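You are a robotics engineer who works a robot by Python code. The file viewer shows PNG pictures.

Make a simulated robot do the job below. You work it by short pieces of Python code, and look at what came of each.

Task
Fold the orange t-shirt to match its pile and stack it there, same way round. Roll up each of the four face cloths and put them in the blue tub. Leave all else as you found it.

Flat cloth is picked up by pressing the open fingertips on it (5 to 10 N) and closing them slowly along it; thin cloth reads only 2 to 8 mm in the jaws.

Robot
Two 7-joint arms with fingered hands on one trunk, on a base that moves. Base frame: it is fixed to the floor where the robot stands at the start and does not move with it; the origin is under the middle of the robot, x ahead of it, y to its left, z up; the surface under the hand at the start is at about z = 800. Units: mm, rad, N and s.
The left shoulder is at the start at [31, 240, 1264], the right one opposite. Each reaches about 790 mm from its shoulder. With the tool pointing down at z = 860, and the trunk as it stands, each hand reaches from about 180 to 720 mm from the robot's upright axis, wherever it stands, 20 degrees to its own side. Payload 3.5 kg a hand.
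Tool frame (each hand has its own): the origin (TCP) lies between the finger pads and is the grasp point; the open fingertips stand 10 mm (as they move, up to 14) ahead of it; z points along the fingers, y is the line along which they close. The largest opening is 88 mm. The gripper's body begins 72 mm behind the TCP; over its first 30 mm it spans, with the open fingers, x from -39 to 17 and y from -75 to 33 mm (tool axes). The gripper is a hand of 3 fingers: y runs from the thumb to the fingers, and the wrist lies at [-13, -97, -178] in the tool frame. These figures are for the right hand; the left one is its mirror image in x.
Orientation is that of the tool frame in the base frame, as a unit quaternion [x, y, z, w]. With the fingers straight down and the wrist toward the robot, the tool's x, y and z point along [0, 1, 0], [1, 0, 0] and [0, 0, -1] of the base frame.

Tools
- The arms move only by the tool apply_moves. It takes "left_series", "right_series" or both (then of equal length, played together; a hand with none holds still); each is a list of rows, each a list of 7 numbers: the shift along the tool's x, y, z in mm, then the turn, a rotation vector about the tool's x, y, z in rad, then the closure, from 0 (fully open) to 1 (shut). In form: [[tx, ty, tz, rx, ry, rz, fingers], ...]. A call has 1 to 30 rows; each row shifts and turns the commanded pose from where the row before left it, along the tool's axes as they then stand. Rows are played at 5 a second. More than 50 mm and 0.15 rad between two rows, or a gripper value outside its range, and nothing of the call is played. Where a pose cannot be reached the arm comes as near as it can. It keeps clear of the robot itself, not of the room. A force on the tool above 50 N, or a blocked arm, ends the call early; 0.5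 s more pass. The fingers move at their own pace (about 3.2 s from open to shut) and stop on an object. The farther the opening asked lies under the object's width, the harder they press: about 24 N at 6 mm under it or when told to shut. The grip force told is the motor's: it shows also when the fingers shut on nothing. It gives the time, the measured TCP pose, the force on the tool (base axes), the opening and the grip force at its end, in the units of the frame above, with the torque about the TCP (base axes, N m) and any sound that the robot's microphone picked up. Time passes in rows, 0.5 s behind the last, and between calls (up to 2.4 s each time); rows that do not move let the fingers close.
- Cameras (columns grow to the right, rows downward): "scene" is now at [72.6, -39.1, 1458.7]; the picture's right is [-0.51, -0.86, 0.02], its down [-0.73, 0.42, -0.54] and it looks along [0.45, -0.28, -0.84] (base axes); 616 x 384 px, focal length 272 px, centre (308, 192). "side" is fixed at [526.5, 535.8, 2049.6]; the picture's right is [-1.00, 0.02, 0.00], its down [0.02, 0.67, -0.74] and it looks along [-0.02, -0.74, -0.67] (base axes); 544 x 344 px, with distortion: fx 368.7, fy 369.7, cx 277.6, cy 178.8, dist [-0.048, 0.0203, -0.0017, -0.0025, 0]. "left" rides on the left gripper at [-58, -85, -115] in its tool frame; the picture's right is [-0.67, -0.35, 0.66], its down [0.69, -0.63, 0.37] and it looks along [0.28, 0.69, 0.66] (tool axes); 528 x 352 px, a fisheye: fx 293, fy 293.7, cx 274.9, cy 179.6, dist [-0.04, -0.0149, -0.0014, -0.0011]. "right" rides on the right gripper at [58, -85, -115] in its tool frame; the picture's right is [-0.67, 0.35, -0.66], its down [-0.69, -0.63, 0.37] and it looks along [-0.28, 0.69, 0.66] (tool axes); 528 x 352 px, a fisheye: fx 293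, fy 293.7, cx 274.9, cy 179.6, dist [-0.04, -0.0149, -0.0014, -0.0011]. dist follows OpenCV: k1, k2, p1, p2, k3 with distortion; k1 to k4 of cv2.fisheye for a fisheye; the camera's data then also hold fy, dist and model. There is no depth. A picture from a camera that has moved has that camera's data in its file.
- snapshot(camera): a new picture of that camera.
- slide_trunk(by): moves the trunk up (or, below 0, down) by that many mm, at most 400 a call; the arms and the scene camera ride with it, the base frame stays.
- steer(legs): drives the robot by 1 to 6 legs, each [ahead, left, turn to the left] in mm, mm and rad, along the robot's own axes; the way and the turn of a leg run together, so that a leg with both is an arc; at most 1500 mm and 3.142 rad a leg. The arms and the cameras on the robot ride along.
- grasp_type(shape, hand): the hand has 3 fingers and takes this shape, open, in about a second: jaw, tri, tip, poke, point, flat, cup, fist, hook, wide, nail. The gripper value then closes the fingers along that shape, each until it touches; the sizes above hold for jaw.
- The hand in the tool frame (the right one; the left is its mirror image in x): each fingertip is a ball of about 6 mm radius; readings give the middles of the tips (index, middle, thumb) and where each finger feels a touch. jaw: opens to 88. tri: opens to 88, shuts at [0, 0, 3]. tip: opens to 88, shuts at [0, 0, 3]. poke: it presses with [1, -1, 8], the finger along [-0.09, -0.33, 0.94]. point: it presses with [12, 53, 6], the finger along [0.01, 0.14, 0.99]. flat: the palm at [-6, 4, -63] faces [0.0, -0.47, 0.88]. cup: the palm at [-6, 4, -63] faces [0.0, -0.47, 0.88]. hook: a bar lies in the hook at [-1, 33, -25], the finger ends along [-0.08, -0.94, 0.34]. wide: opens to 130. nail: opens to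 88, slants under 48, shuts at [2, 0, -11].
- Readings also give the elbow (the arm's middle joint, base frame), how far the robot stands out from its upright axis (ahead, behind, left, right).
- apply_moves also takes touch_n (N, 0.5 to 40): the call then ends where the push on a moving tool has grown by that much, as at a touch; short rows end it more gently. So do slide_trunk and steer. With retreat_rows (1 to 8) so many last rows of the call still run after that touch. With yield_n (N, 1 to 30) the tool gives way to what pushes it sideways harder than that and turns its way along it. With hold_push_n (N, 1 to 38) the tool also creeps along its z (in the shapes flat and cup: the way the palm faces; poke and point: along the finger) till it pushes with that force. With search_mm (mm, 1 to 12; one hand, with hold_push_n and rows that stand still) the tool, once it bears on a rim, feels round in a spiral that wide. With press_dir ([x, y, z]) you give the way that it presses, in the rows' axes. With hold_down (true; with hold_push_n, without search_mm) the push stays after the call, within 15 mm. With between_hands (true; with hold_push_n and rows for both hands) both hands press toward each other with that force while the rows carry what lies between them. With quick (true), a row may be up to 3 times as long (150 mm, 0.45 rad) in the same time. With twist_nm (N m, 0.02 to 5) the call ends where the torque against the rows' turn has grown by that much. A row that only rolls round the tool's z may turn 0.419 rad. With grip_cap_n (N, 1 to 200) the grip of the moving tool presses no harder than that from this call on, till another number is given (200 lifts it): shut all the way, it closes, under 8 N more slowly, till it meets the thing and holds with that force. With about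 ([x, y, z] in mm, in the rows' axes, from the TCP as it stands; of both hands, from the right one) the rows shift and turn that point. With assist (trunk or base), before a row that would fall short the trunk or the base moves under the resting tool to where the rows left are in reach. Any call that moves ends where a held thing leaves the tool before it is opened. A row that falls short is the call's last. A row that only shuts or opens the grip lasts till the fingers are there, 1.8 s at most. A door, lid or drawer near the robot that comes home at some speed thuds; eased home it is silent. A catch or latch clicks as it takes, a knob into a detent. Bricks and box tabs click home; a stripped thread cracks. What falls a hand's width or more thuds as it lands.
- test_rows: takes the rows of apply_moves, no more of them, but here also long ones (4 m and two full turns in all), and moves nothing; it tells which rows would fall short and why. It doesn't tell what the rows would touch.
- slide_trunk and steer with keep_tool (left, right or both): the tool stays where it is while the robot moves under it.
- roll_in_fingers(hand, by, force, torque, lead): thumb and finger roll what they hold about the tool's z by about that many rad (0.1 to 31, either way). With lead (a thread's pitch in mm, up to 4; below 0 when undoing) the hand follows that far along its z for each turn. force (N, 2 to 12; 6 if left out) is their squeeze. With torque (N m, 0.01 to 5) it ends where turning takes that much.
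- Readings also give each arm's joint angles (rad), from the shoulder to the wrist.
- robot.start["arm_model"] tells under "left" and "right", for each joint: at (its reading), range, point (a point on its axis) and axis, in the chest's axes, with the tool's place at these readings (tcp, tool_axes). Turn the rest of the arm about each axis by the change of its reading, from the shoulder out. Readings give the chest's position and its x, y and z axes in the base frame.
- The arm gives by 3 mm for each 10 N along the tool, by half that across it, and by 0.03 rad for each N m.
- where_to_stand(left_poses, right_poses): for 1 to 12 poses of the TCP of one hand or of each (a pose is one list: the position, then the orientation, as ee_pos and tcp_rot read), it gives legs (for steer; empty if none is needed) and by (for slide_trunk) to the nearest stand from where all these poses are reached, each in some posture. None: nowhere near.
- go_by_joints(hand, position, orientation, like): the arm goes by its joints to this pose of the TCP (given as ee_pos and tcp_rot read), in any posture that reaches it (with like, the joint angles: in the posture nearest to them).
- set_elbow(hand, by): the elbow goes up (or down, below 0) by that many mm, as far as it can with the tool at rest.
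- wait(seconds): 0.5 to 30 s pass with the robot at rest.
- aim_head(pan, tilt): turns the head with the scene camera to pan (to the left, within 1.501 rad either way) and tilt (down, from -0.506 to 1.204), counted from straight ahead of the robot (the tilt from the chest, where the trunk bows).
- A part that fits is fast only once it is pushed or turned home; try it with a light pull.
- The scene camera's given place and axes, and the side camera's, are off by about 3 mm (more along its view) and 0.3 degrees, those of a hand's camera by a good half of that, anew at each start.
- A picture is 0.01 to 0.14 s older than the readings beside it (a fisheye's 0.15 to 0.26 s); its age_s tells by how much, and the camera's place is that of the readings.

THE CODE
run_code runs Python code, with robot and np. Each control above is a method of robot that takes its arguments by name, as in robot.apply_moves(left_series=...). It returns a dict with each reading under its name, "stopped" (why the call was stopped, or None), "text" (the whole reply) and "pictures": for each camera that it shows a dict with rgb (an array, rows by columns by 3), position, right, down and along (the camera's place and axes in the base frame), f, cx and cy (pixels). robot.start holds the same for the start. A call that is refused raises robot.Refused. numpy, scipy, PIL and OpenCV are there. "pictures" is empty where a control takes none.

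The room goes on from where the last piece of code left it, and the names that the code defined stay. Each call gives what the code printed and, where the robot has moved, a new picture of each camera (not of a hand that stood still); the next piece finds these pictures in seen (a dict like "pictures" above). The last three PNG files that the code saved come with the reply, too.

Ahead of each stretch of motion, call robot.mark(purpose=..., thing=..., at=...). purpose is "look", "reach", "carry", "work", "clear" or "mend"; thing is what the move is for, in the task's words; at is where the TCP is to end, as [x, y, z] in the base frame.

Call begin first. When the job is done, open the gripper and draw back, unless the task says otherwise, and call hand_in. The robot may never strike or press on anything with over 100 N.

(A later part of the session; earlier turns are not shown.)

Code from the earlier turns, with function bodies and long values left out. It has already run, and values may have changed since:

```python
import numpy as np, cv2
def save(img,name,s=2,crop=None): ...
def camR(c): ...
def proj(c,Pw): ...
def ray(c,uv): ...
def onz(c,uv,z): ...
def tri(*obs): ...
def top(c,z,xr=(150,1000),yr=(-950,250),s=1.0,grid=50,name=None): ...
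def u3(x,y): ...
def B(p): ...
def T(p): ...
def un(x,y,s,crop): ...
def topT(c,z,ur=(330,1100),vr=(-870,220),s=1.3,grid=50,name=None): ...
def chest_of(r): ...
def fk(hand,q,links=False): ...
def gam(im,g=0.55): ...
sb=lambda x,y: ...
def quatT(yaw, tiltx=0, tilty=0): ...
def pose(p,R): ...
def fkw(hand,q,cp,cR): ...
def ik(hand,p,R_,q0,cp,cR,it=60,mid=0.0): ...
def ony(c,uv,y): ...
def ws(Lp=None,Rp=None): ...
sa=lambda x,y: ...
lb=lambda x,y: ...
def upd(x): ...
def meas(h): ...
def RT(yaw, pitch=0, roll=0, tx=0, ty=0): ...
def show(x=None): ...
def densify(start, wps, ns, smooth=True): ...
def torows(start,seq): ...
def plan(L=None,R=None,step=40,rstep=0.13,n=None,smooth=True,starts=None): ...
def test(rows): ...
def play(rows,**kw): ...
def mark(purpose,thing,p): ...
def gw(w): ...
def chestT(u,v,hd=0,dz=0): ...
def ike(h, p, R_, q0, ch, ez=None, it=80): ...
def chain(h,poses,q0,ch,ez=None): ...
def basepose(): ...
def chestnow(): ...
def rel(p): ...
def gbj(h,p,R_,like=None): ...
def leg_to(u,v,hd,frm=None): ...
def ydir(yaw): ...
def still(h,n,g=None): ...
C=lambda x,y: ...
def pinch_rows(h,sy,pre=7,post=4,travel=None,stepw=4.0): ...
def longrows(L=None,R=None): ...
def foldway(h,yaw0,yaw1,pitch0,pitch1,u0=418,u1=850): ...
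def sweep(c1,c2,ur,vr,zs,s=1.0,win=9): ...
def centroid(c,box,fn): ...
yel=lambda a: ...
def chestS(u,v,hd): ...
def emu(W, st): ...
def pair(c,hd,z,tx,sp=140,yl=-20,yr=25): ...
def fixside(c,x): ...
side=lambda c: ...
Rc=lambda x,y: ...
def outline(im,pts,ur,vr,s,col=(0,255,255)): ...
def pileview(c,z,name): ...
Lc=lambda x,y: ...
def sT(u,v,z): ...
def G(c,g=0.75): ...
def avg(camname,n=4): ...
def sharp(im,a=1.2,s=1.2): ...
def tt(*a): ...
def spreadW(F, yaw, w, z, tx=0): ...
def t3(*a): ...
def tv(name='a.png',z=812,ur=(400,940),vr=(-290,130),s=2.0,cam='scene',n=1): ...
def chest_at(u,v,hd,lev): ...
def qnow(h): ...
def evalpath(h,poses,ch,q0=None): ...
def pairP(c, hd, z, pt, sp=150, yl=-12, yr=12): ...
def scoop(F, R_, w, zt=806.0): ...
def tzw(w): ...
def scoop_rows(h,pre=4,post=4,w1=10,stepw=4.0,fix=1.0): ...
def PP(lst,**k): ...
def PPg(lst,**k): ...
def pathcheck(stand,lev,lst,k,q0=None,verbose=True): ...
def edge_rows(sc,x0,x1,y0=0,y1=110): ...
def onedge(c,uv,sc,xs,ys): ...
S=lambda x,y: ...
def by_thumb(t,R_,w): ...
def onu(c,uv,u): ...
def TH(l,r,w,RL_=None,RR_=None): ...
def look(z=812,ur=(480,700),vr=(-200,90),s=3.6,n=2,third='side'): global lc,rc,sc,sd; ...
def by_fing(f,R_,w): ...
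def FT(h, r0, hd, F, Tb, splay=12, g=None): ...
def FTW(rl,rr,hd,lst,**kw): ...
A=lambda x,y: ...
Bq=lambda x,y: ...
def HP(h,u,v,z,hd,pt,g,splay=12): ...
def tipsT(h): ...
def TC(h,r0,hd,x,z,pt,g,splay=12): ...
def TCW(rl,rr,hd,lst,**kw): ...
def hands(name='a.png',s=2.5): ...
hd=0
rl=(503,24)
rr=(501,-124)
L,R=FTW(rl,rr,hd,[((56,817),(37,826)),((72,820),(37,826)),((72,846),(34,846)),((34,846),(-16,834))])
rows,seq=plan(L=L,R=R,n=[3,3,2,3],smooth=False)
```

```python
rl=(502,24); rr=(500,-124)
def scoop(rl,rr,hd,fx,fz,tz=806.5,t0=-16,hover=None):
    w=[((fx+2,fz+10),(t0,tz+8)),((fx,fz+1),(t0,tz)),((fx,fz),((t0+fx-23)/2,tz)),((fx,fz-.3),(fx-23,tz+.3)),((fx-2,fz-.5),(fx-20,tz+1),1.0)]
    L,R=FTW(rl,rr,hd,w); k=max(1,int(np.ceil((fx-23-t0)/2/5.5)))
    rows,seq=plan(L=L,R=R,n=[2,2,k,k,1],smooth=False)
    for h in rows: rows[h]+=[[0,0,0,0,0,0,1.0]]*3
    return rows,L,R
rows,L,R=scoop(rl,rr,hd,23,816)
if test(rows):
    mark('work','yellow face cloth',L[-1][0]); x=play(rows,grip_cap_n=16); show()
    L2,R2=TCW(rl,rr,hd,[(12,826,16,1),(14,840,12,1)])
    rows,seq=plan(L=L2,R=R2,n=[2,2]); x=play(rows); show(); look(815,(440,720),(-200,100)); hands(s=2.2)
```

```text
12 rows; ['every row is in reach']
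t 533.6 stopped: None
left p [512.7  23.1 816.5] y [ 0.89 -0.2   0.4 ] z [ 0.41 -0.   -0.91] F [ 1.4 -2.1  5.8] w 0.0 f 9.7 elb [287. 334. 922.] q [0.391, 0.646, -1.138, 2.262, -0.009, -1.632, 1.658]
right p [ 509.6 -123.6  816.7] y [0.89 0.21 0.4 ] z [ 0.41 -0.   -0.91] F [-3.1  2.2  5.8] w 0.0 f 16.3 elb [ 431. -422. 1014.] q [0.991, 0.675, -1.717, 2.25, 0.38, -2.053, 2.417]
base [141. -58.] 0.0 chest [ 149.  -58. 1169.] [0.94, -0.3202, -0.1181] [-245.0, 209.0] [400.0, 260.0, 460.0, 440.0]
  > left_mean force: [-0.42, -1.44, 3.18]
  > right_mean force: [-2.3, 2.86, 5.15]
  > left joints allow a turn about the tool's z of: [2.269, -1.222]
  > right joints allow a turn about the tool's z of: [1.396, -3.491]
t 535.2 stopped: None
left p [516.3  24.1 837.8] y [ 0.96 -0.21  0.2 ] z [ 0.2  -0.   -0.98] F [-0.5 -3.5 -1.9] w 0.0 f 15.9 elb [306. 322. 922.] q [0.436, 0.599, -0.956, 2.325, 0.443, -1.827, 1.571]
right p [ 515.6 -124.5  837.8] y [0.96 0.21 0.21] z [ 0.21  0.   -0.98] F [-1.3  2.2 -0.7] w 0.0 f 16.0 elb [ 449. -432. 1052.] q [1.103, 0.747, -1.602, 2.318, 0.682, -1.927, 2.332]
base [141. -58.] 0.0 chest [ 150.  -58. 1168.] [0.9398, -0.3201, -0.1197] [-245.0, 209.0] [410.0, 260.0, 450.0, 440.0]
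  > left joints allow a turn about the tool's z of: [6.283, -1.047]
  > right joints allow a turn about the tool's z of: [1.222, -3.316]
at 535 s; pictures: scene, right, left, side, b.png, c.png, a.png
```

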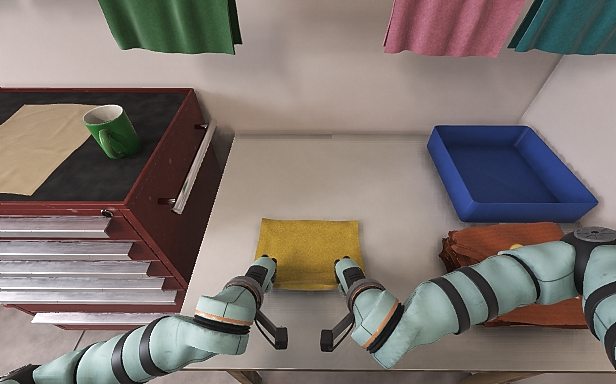

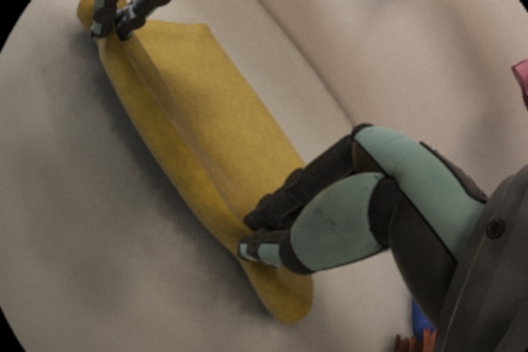

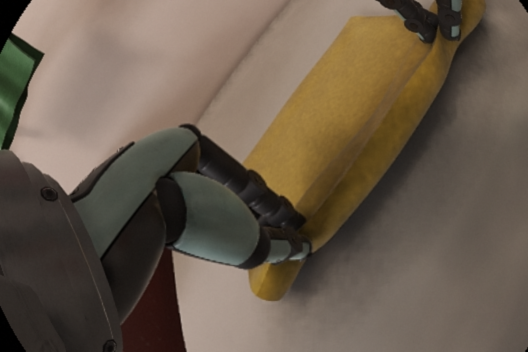

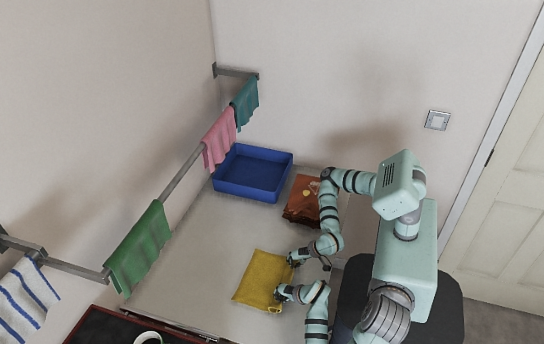

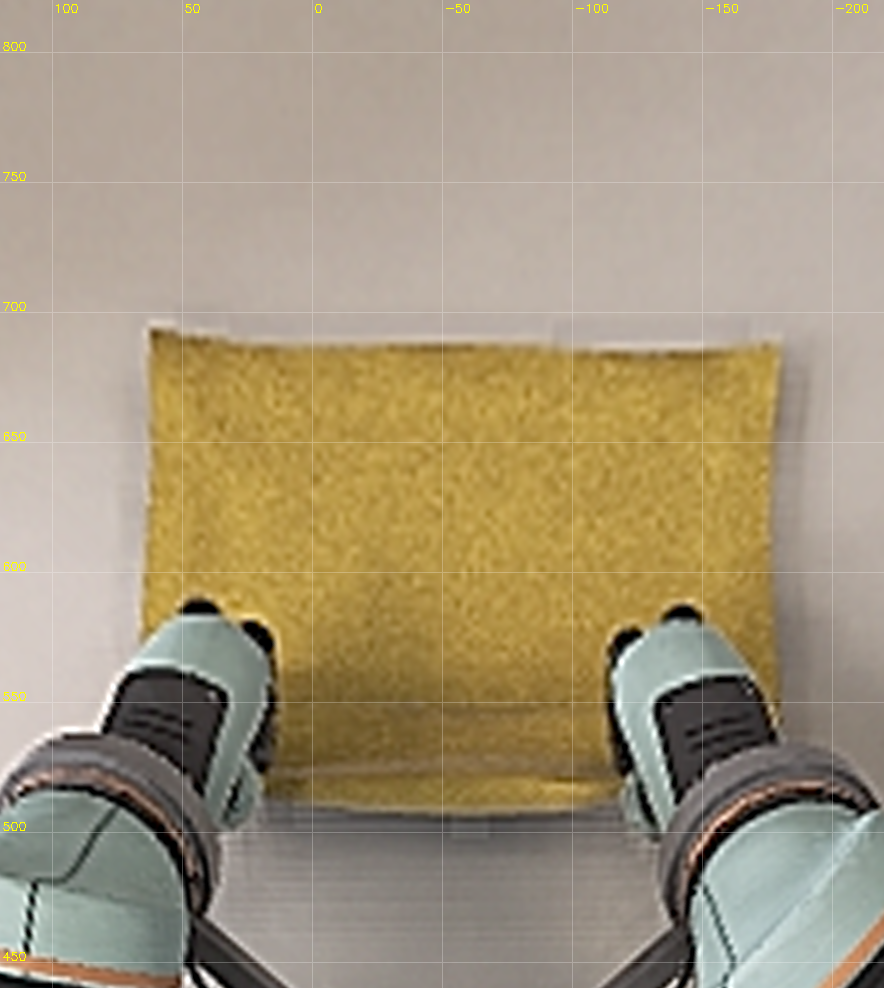

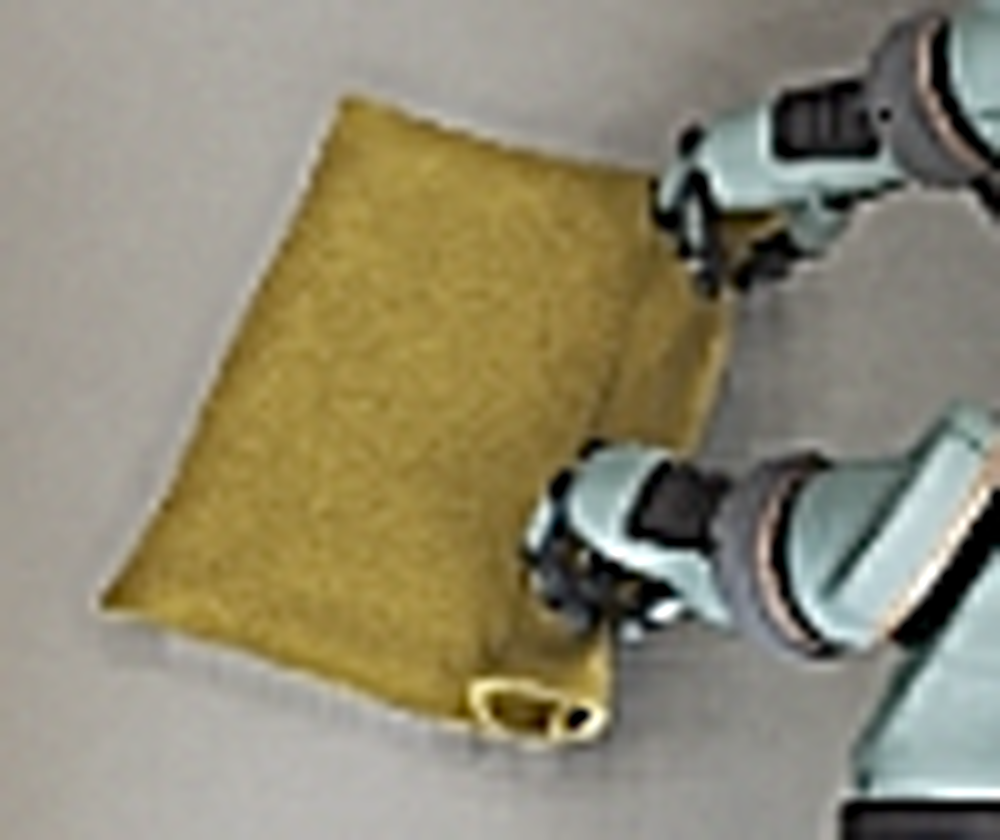

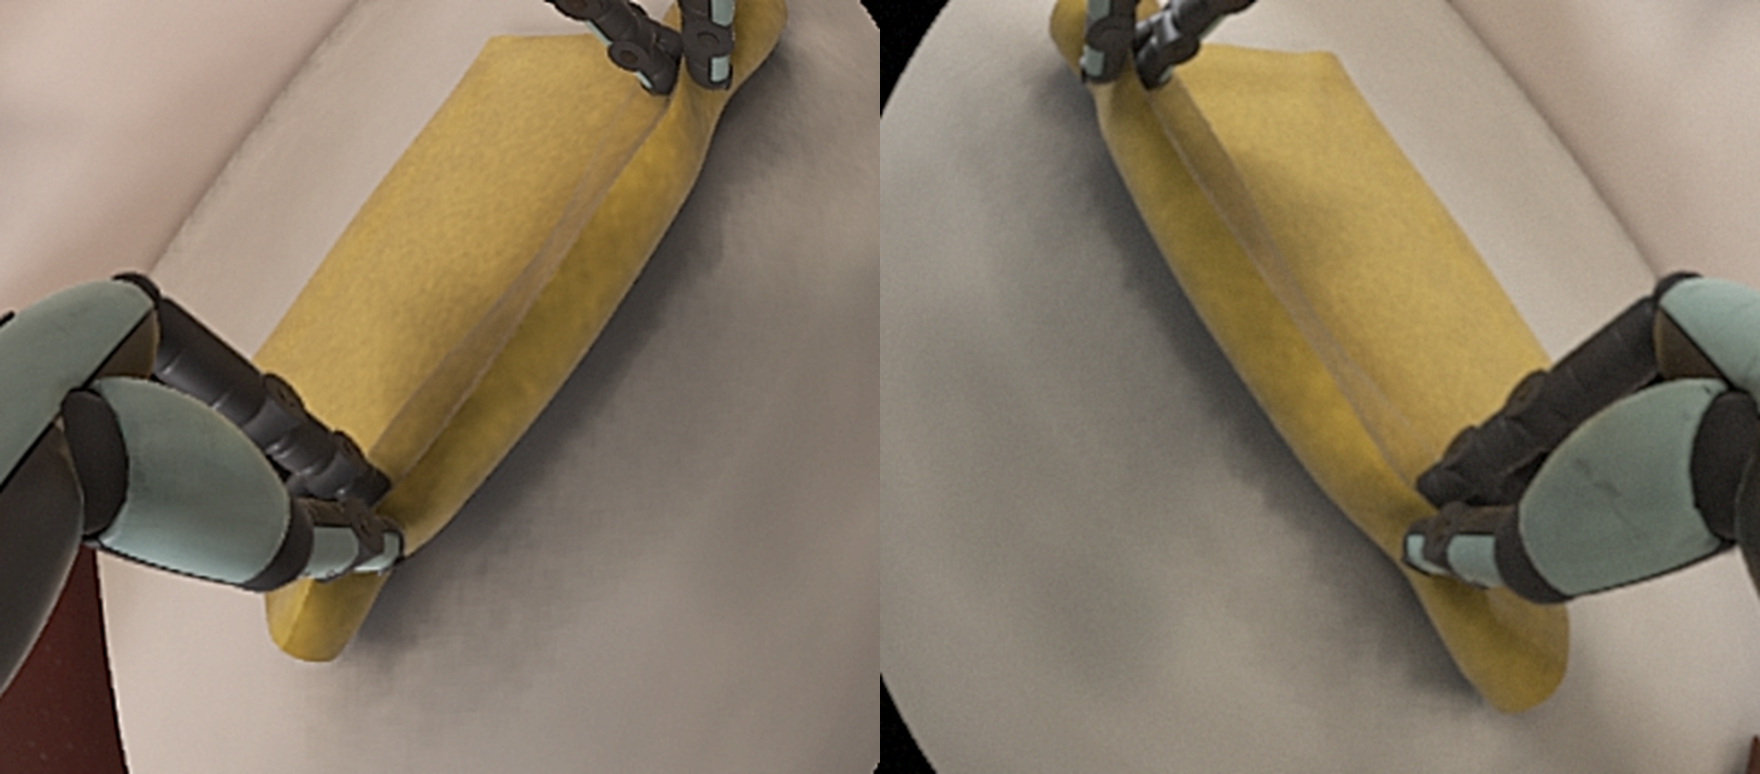

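```python
L2,R2=TCW(rl,rr,hd,[(27,849,10,1),(46,853,2,1),(66,847,-18,1),(81,836,-38,1),(87,826,-48,1)])
rows,seq=plan(L=L2,R=R2,n=[2,2,2,2,2])
if test(rows):
    mark('work','yellow face cloth',L2[-1][0]); x=play(rows); show(); look(818,(440,720),(-200,100)); hands(s=2.2)
```

```text
12 rows; ['every row is in reach']
t 538.1 stopped: None
left p [588.8  24.1 826.7] y [ 0.65 -0.21 -0.73] z [-0.74  0.   -0.67] F [-0.4 -2.7  0.8] w 0.0 f 16.2 elb [436. 241. 990.] q [0.922, 0.4, -0.675, 1.353, 1.834, -2.236, 1.452]
right p [ 586.8 -123.9  825.9] y [ 0.65  0.2  -0.73] z [-0.74  0.01 -0.67] F [-1.2  1.9 -0.7] w 0.0 f 15.9 elb [ 490. -378. 1102.] q [1.332, 0.621, -1.414, 1.363, 2.082, -1.525, 1.262]
base [141. -58.] 0.0 chest [ 152.  -58. 1169.] [0.9397, -0.3201, -0.1202] [-245.0, 209.0] [570.0, 260.0, 380.0, 390.0]
  > left joints allow a turn about the tool's z of: [1.396, -1.571]
  > right joints allow a turn about the tool's z of: [1.396, -1.396]
at 538 s; pictures: scene, right, left, side, b.png, c.png, a.png
```

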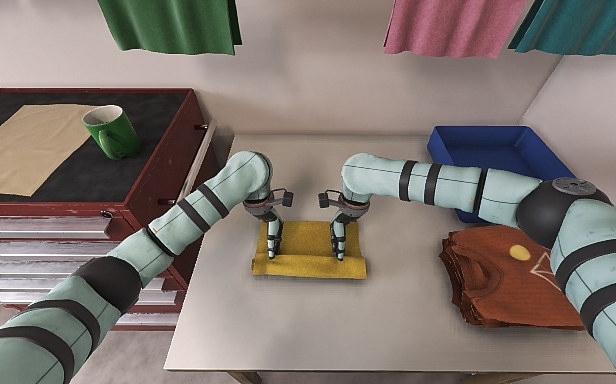

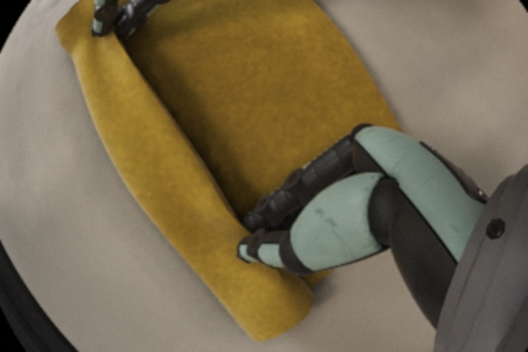

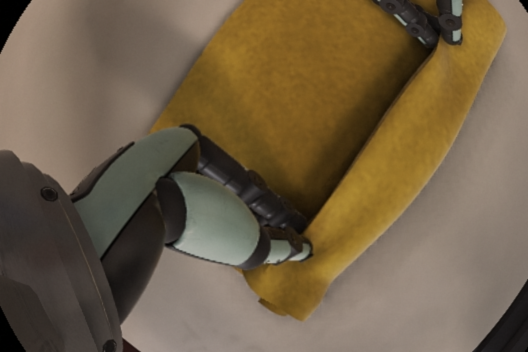

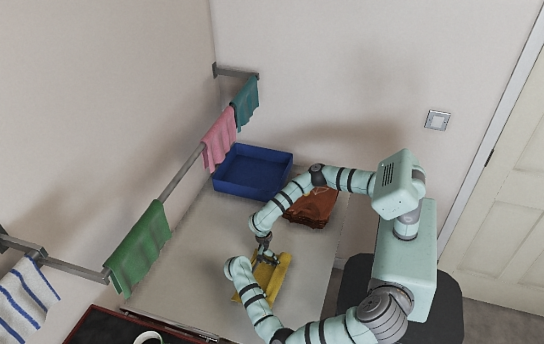

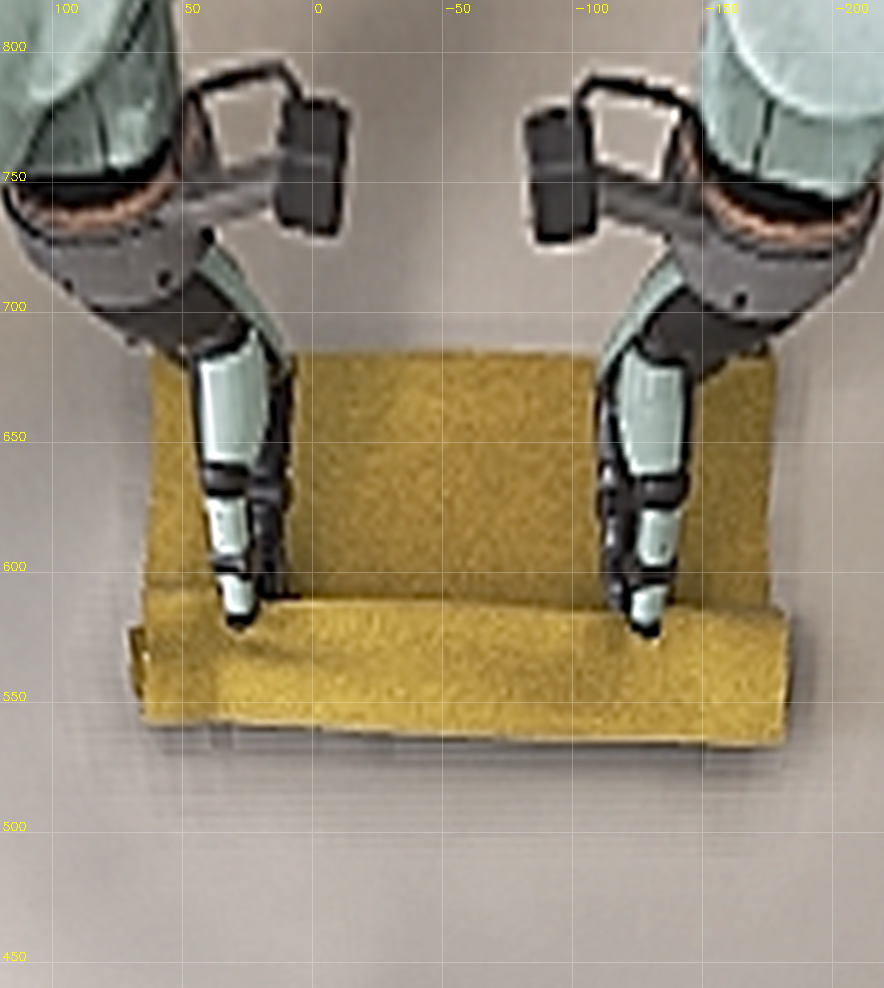

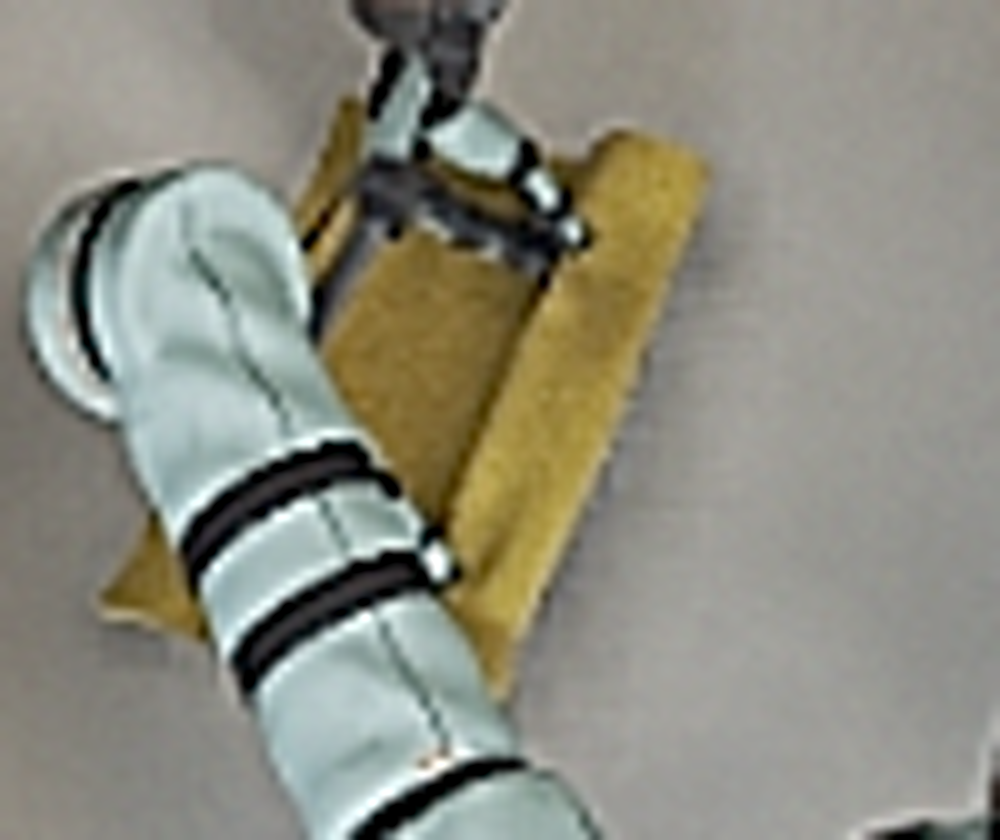

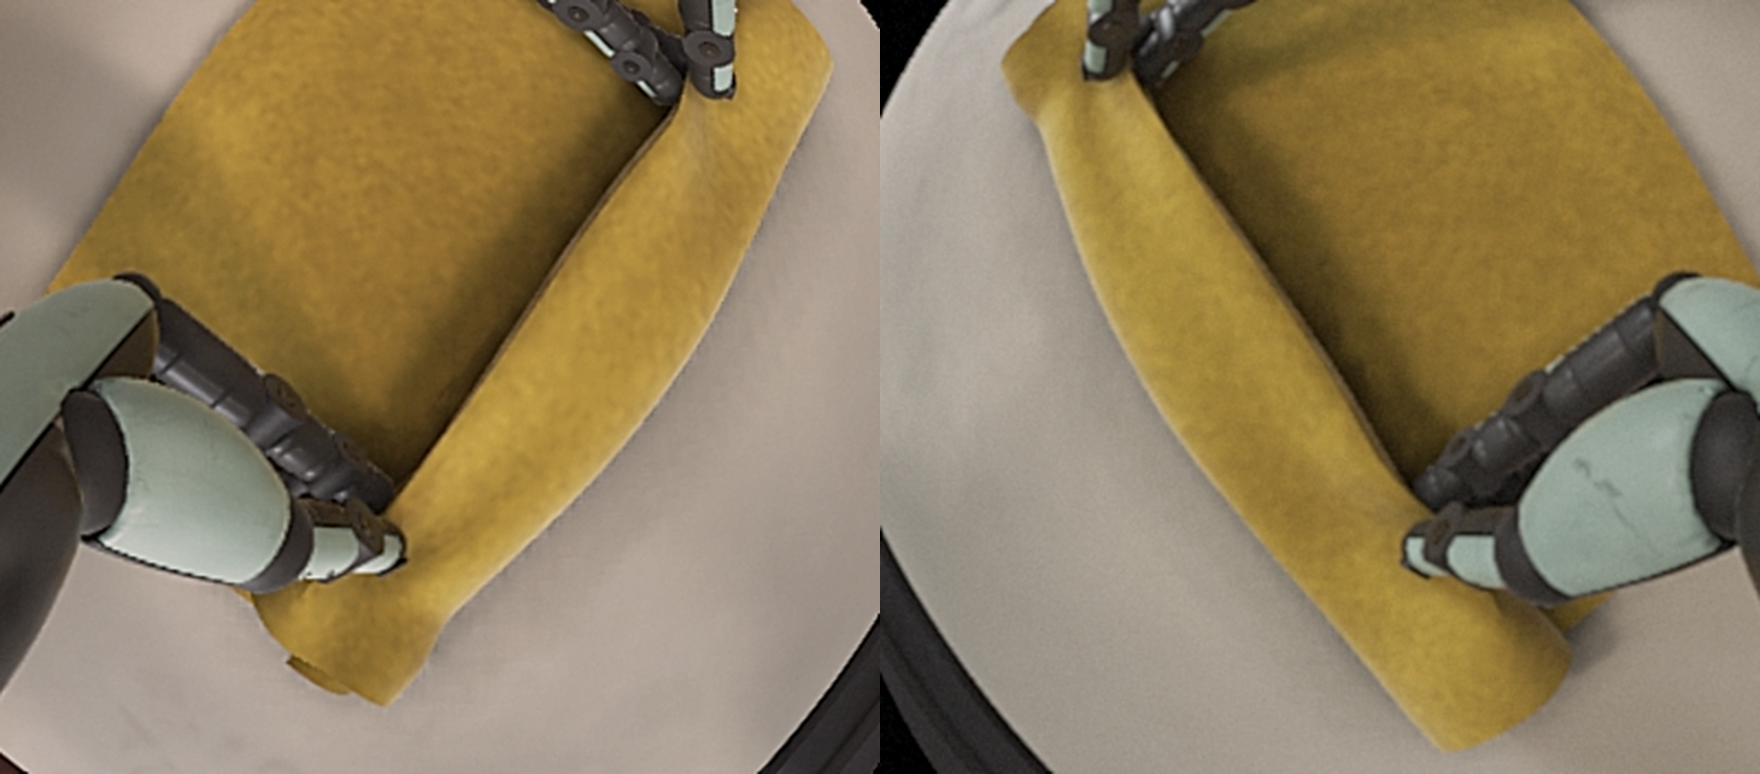

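```python
L,R=FTW(rl,rr,hd,[((97,819),(78,829)),((113,822),(78,830)),((112,852),(74,852)),((68,854),(19,840))])
rows,seq=plan(L=L,R=R,n=[3,3,2,3],smooth=False)
if test(rows):
    mark('reach','yellow face cloth',L[-1][0]); x=play(rows); show(); look(820,(460,720),(-200,100))
```

```text
11 rows; ['every row is in reach']
t 540.8 stopped: None
left p [544.6  24.  849.6] y [ 0.94 -0.21  0.27] z [ 0.28  0.01 -0.96] F [ 0.4 -0.7  0.3] w 38.6 f 0.1 elb [306. 313. 918.] q [0.431, 0.564, -0.897, 2.283, 0.365, -1.754, 1.473]
right p [ 542.7 -124.6  850.3] y [0.94 0.21 0.27] z [ 0.27  0.   -0.96] F [-2.4  0.5  0.5] w 39.4 f 0.1 elb [ 450. -435. 1059.] q [1.119, 0.764, -1.569, 2.285, 0.635, -1.88, 2.279]
base [141. -58.] 0.0 chest [ 151.  -58. 1169.] [0.9398, -0.3201, -0.1198] [-245.0, 209.0] [450.0, 260.0, 440.0, 440.0]
  > left joints allow a turn about the tool's z of: [6.283, -1.047]
  > right joints allow a turn about the tool's z of: [1.222, -3.316]
at 541 s; pictures: scene, right, left, side, a.png, b.png, c.png
```

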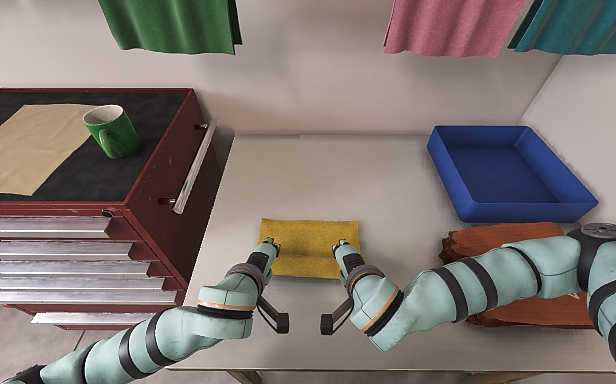

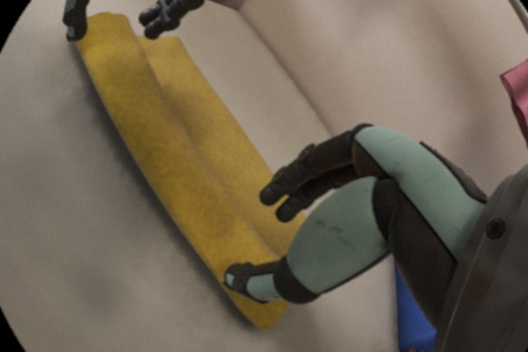

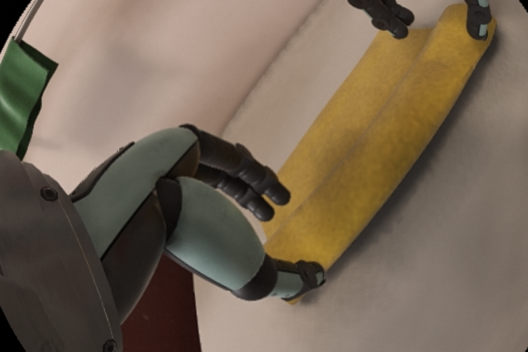

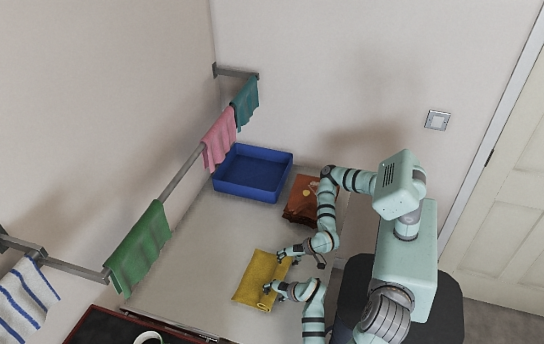

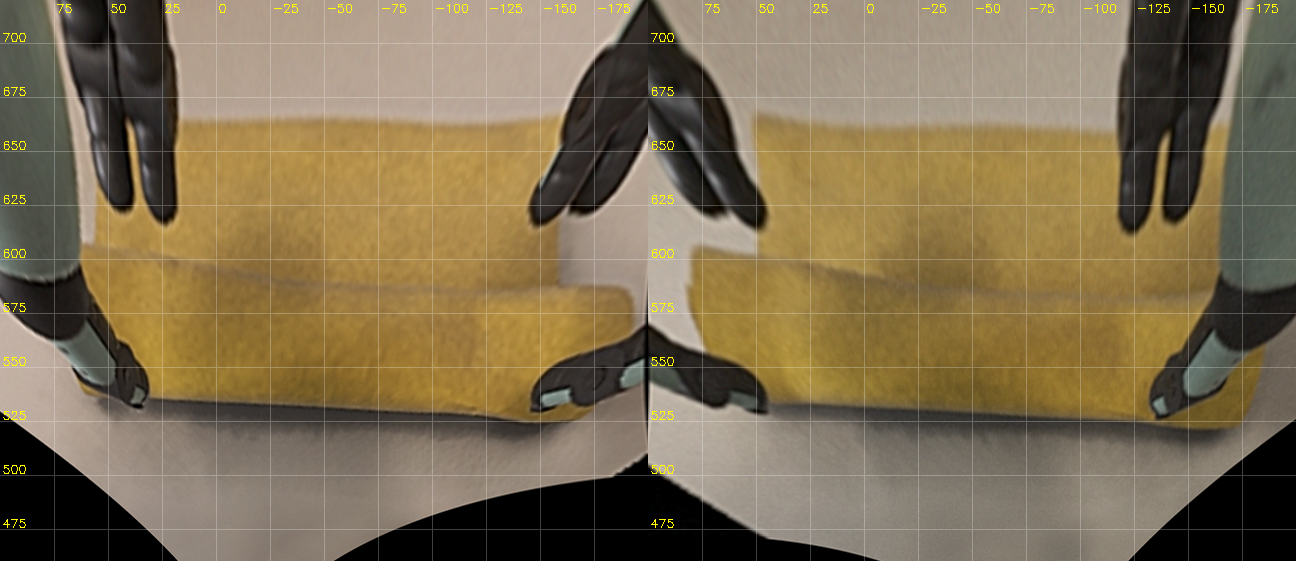

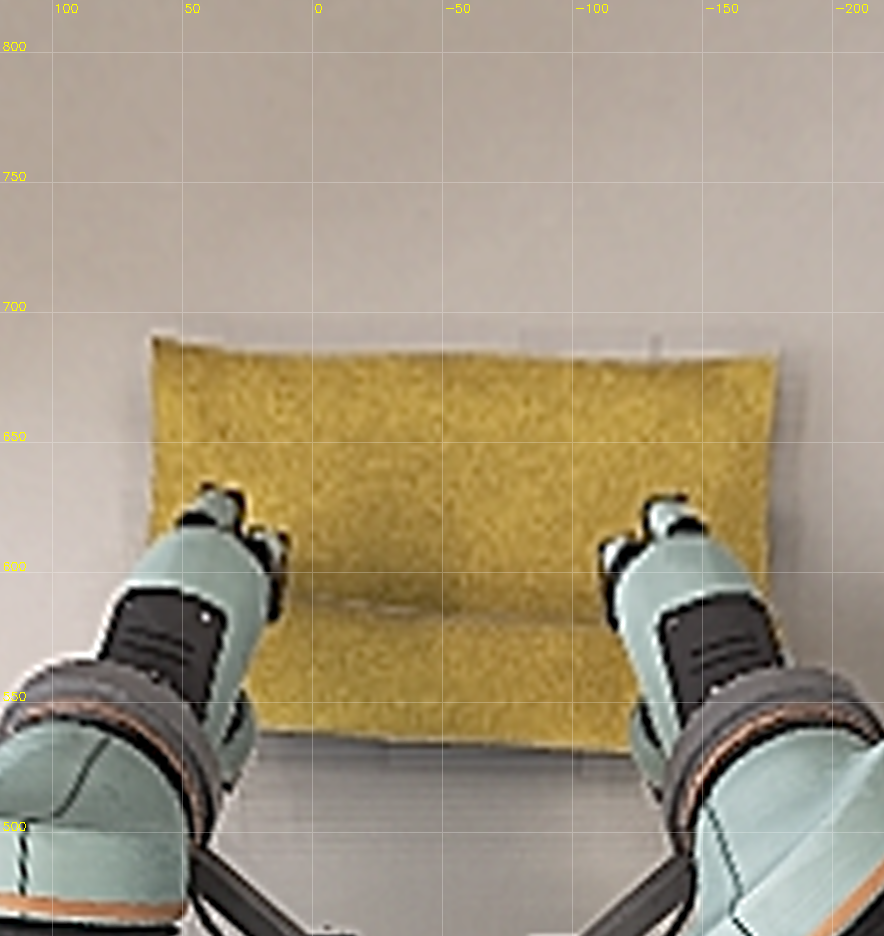

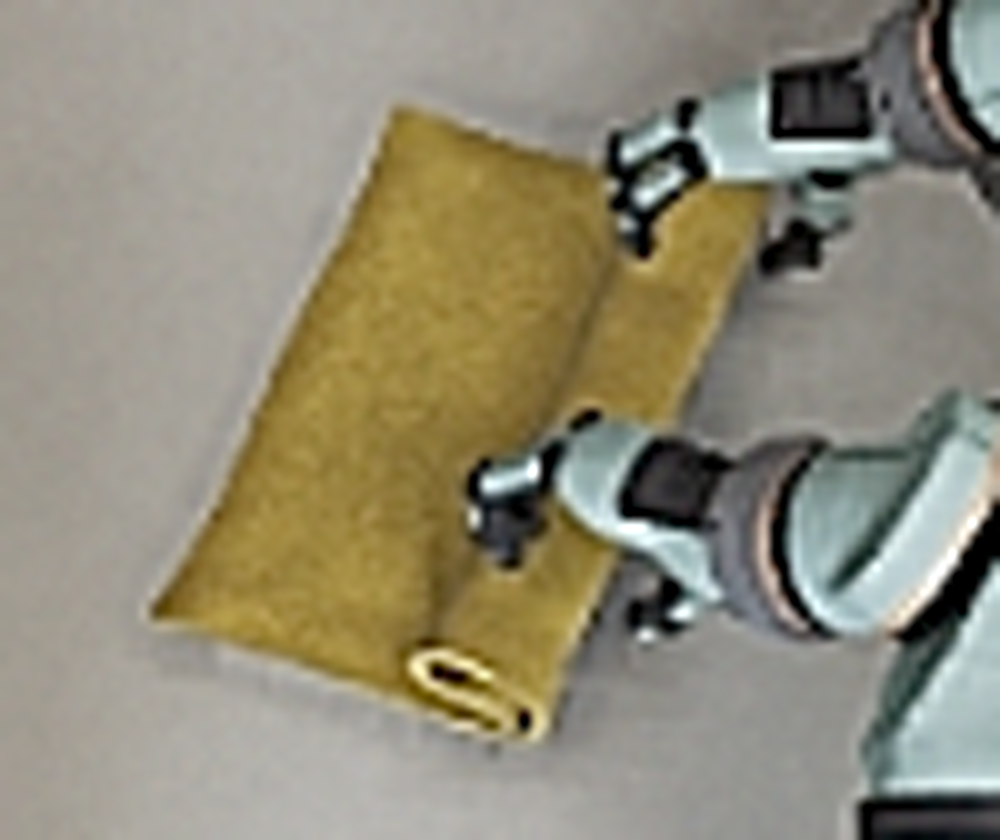

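```python
rl=(538,24); rr=(530,-124); hd=-1
rows,L,R=scoop(rl,rr,hd,24,818)
if test(rows):
    mark('work','yellow face cloth',L[-1][0]); x=play(rows,grip_cap_n=16); show()
    L2,R2=TCW(rl,rr,hd,[(13,828,18,1),(15,843,14,1)])
    rows,seq=plan(L=L2,R=R2,n=[2,2]); x=play(rows); show(); look(820,(460,720),(-200,100)); hands(s=2.2)
```

```text
12 rows; ['every row is in reach']
t 543.7 stopped: None
left p [549.   24.1 816.4] y [ 0.85 -0.23  0.47] z [ 0.48 -0.01 -0.87] F [ 1.  -0.8  1.7] w 9.0 f 16.3 elb [288. 332. 921.] q [0.387, 0.632, -1.073, 2.166, -0.126, -1.456, 1.578]
right p [ 540.5 -124.2  817.1] y [0.86 0.2  0.48] z [ 0.49 -0.01 -0.87] F [-2.5  1.8  6.6] w 11.6 f 10.8 elb [ 433. -422. 1016.] q [0.998, 0.672, -1.71, 2.166, 0.281, -1.997, 2.402]
base [141. -58.] 0.0 chest [ 149.  -58. 1169.] [0.94, -0.3202, -0.1182] [-245.0, 209.0] [440.0, 260.0, 460.0, 430.0]
  > left_mean force: [0.68, -1.19, 1.55]
  > right_mean force: [-2.91, 2.13, 6.02]
  > right_touch: [-, -, [4.4, -17.6, 9.7]]
  > left joints allow a turn about the tool's z of: [2.269, -1.222]
  > right joints allow a turn about the tool's z of: [1.396, -3.491]
t 545.3 stopped: None
left p [553.6  24.  842.8] y [ 0.95 -0.22  0.24] z [ 0.24 -0.01 -0.97] F [-0.6 -1.1 -1.7] w 6.1 f 15.9 elb [314. 317. 923.] q [0.459, 0.578, -0.881, 2.241, 0.422, -1.705, 1.454]
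right p [ 545.7 -124.7  841.5] y [0.95 0.19 0.24] z [ 0.24 -0.01 -0.97] F [-3.7  0.6 -0.7] w 2.9 f 6.8 elb [ 451. -431. 1058.] q [1.119, 0.752, -1.566, 2.25, 0.661, -1.862, 2.281]
base [141. -58.] 0.0 chest [ 150.  -58. 1169.] [0.9398, -0.3201, -0.1194] [-245.0, 209.0] [450.0, 260.0, 450.0, 440.0]
  > left joints allow a turn about the tool's z of: [6.283, -1.047]
  > right joints allow a turn about the tool's z of: [1.222, -3.491]
at 545 s; pictures: scene, right, left, side, b.png, c.png, a.png
```

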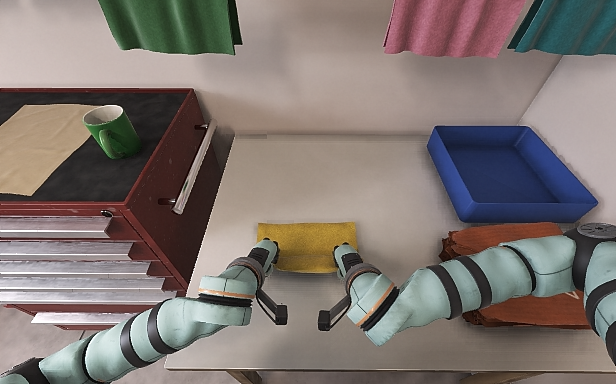

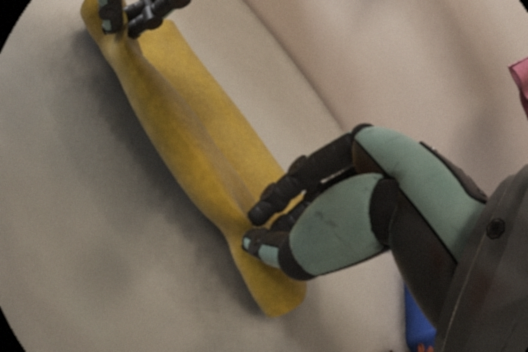

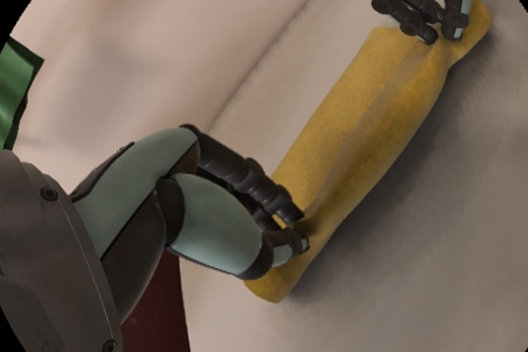

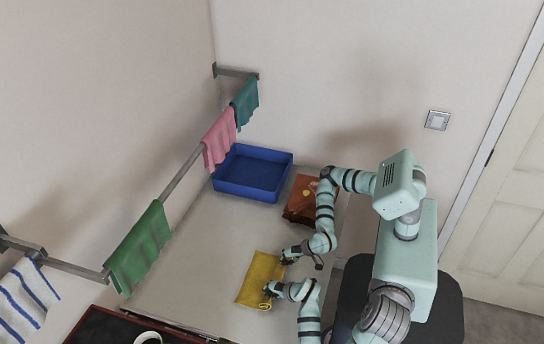

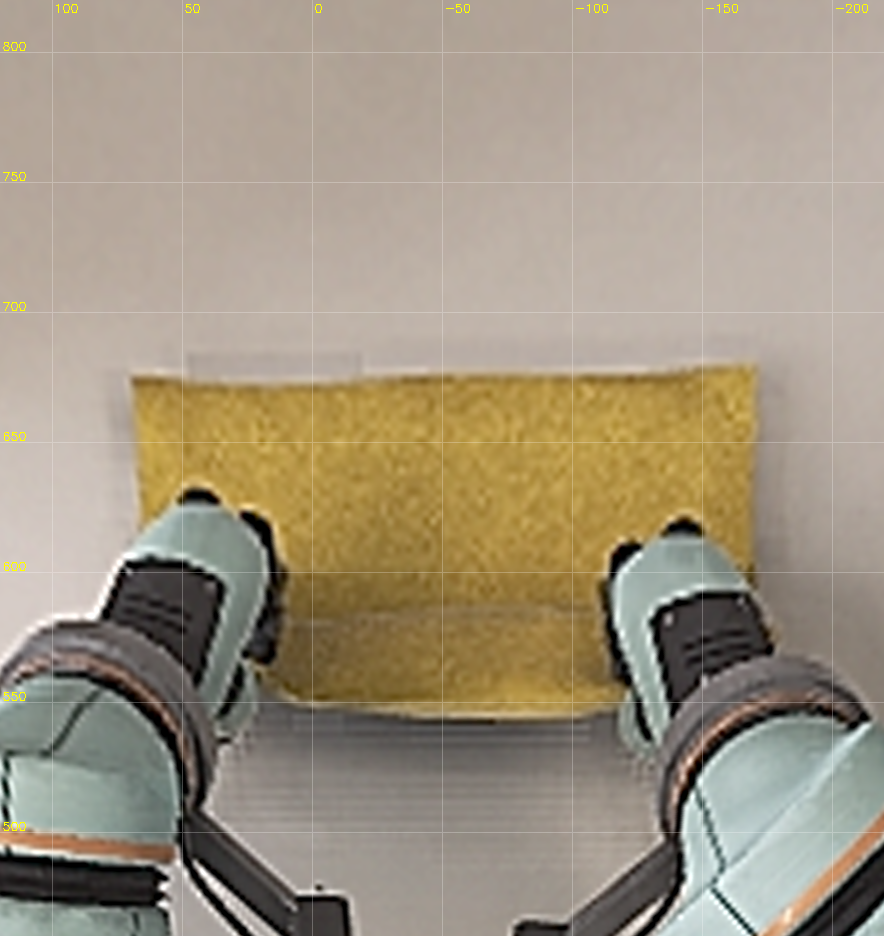

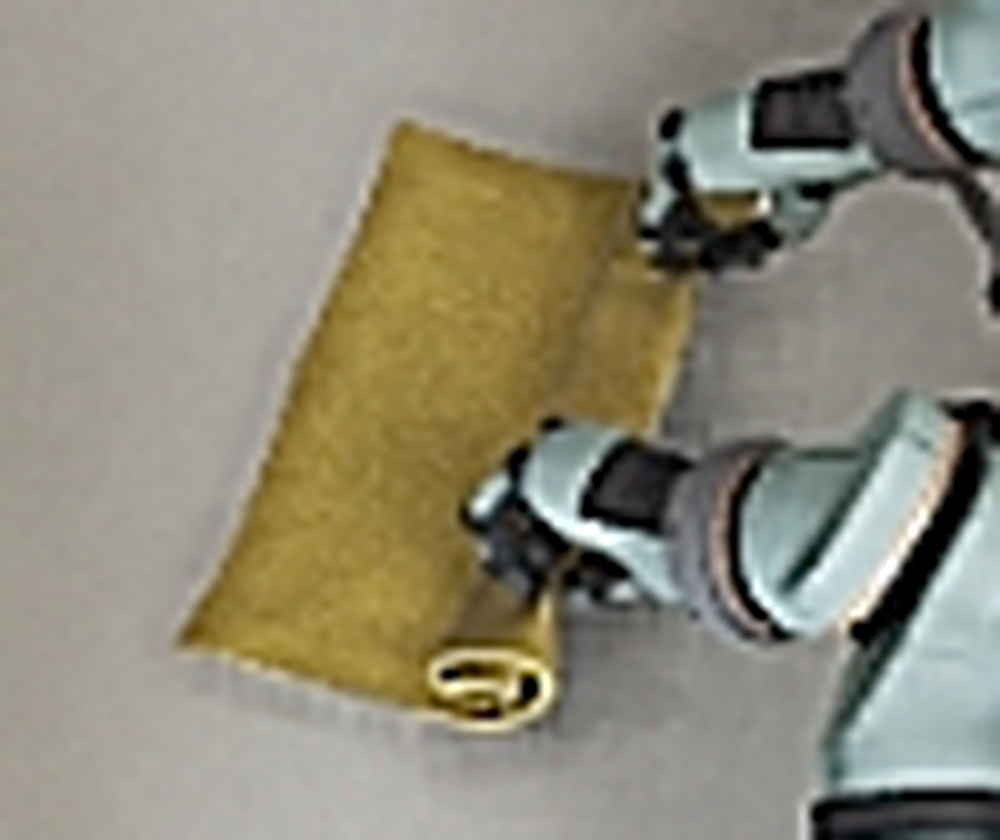

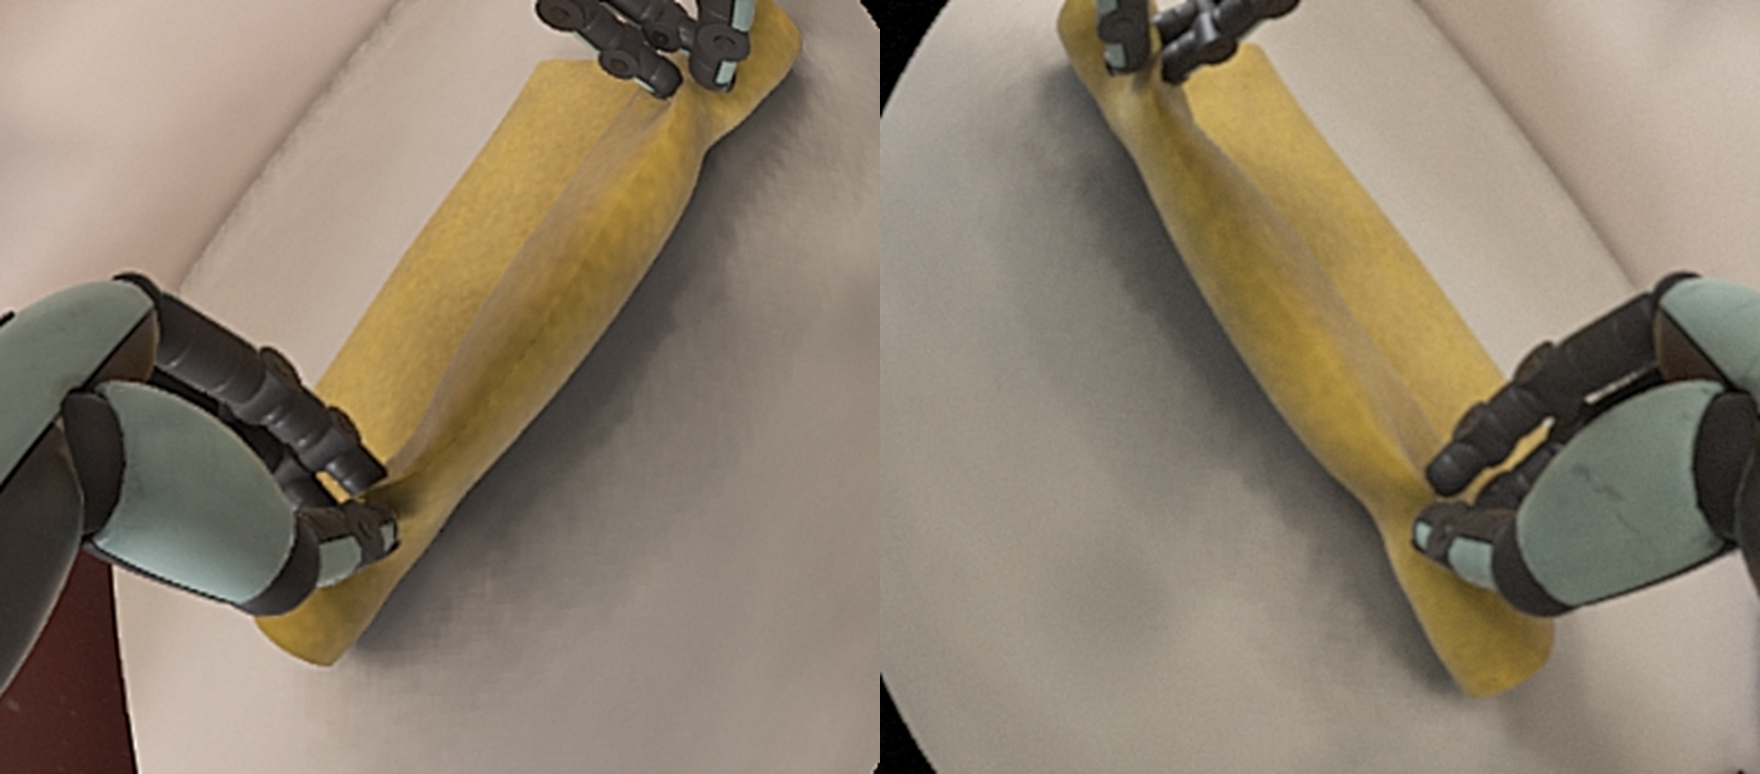

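```python
hd=0
L2,R2=PPg([((u,-50),0,z,pt,1) for u,z,pt in [(560,852,10),(578,855,0),(597,850,-20),(612,839,-39),(618,829,-49)]],sp=148)
rows,seq=plan(L=L2,R=R2,n=[2,2,2,2,2])
if test(rows):
    mark('work','yellow face cloth',L2[-1][0]); x=play(rows); show(); look(820,(460,720),(-200,100)); hands(s=2.2)
```

```text
12 rows; ['every row is in reach']
t 548.4 stopped: None
left p [617.4  23.1 828.9] y [ 0.64 -0.21 -0.74] z [-0.75  0.01 -0.66] F [-1.1 -2.3  0.7] w 4.3 f 16.1 elb [448. 215. 998.] q [0.984, 0.321, -0.606, 1.164, 1.787, -2.267, 1.365]
right p [ 618.1 -123.1  829. ] y [ 0.64  0.22 -0.74] z [-0.76 -0.   -0.65] F [-1.5  0.1 -0.5] w 1.2 f 7.3 elb [ 497. -353. 1103.] q [1.363, 0.545, -1.408, 1.154, 2.166, -1.58, 1.138]
base [141. -58.] 0.0 chest [ 152.  -58. 1169.] [0.9397, -0.3201, -0.1206] [-245.0, 209.0] [610.0, 260.0, 350.0, 370.0]
  > left joints allow a turn about the tool's z of: [1.047, -1.222]
  > right joints allow a turn about the tool's z of: [1.222, -1.047]
at 548 s; pictures: scene, right, left, side, b.png, c.png, a.png
```

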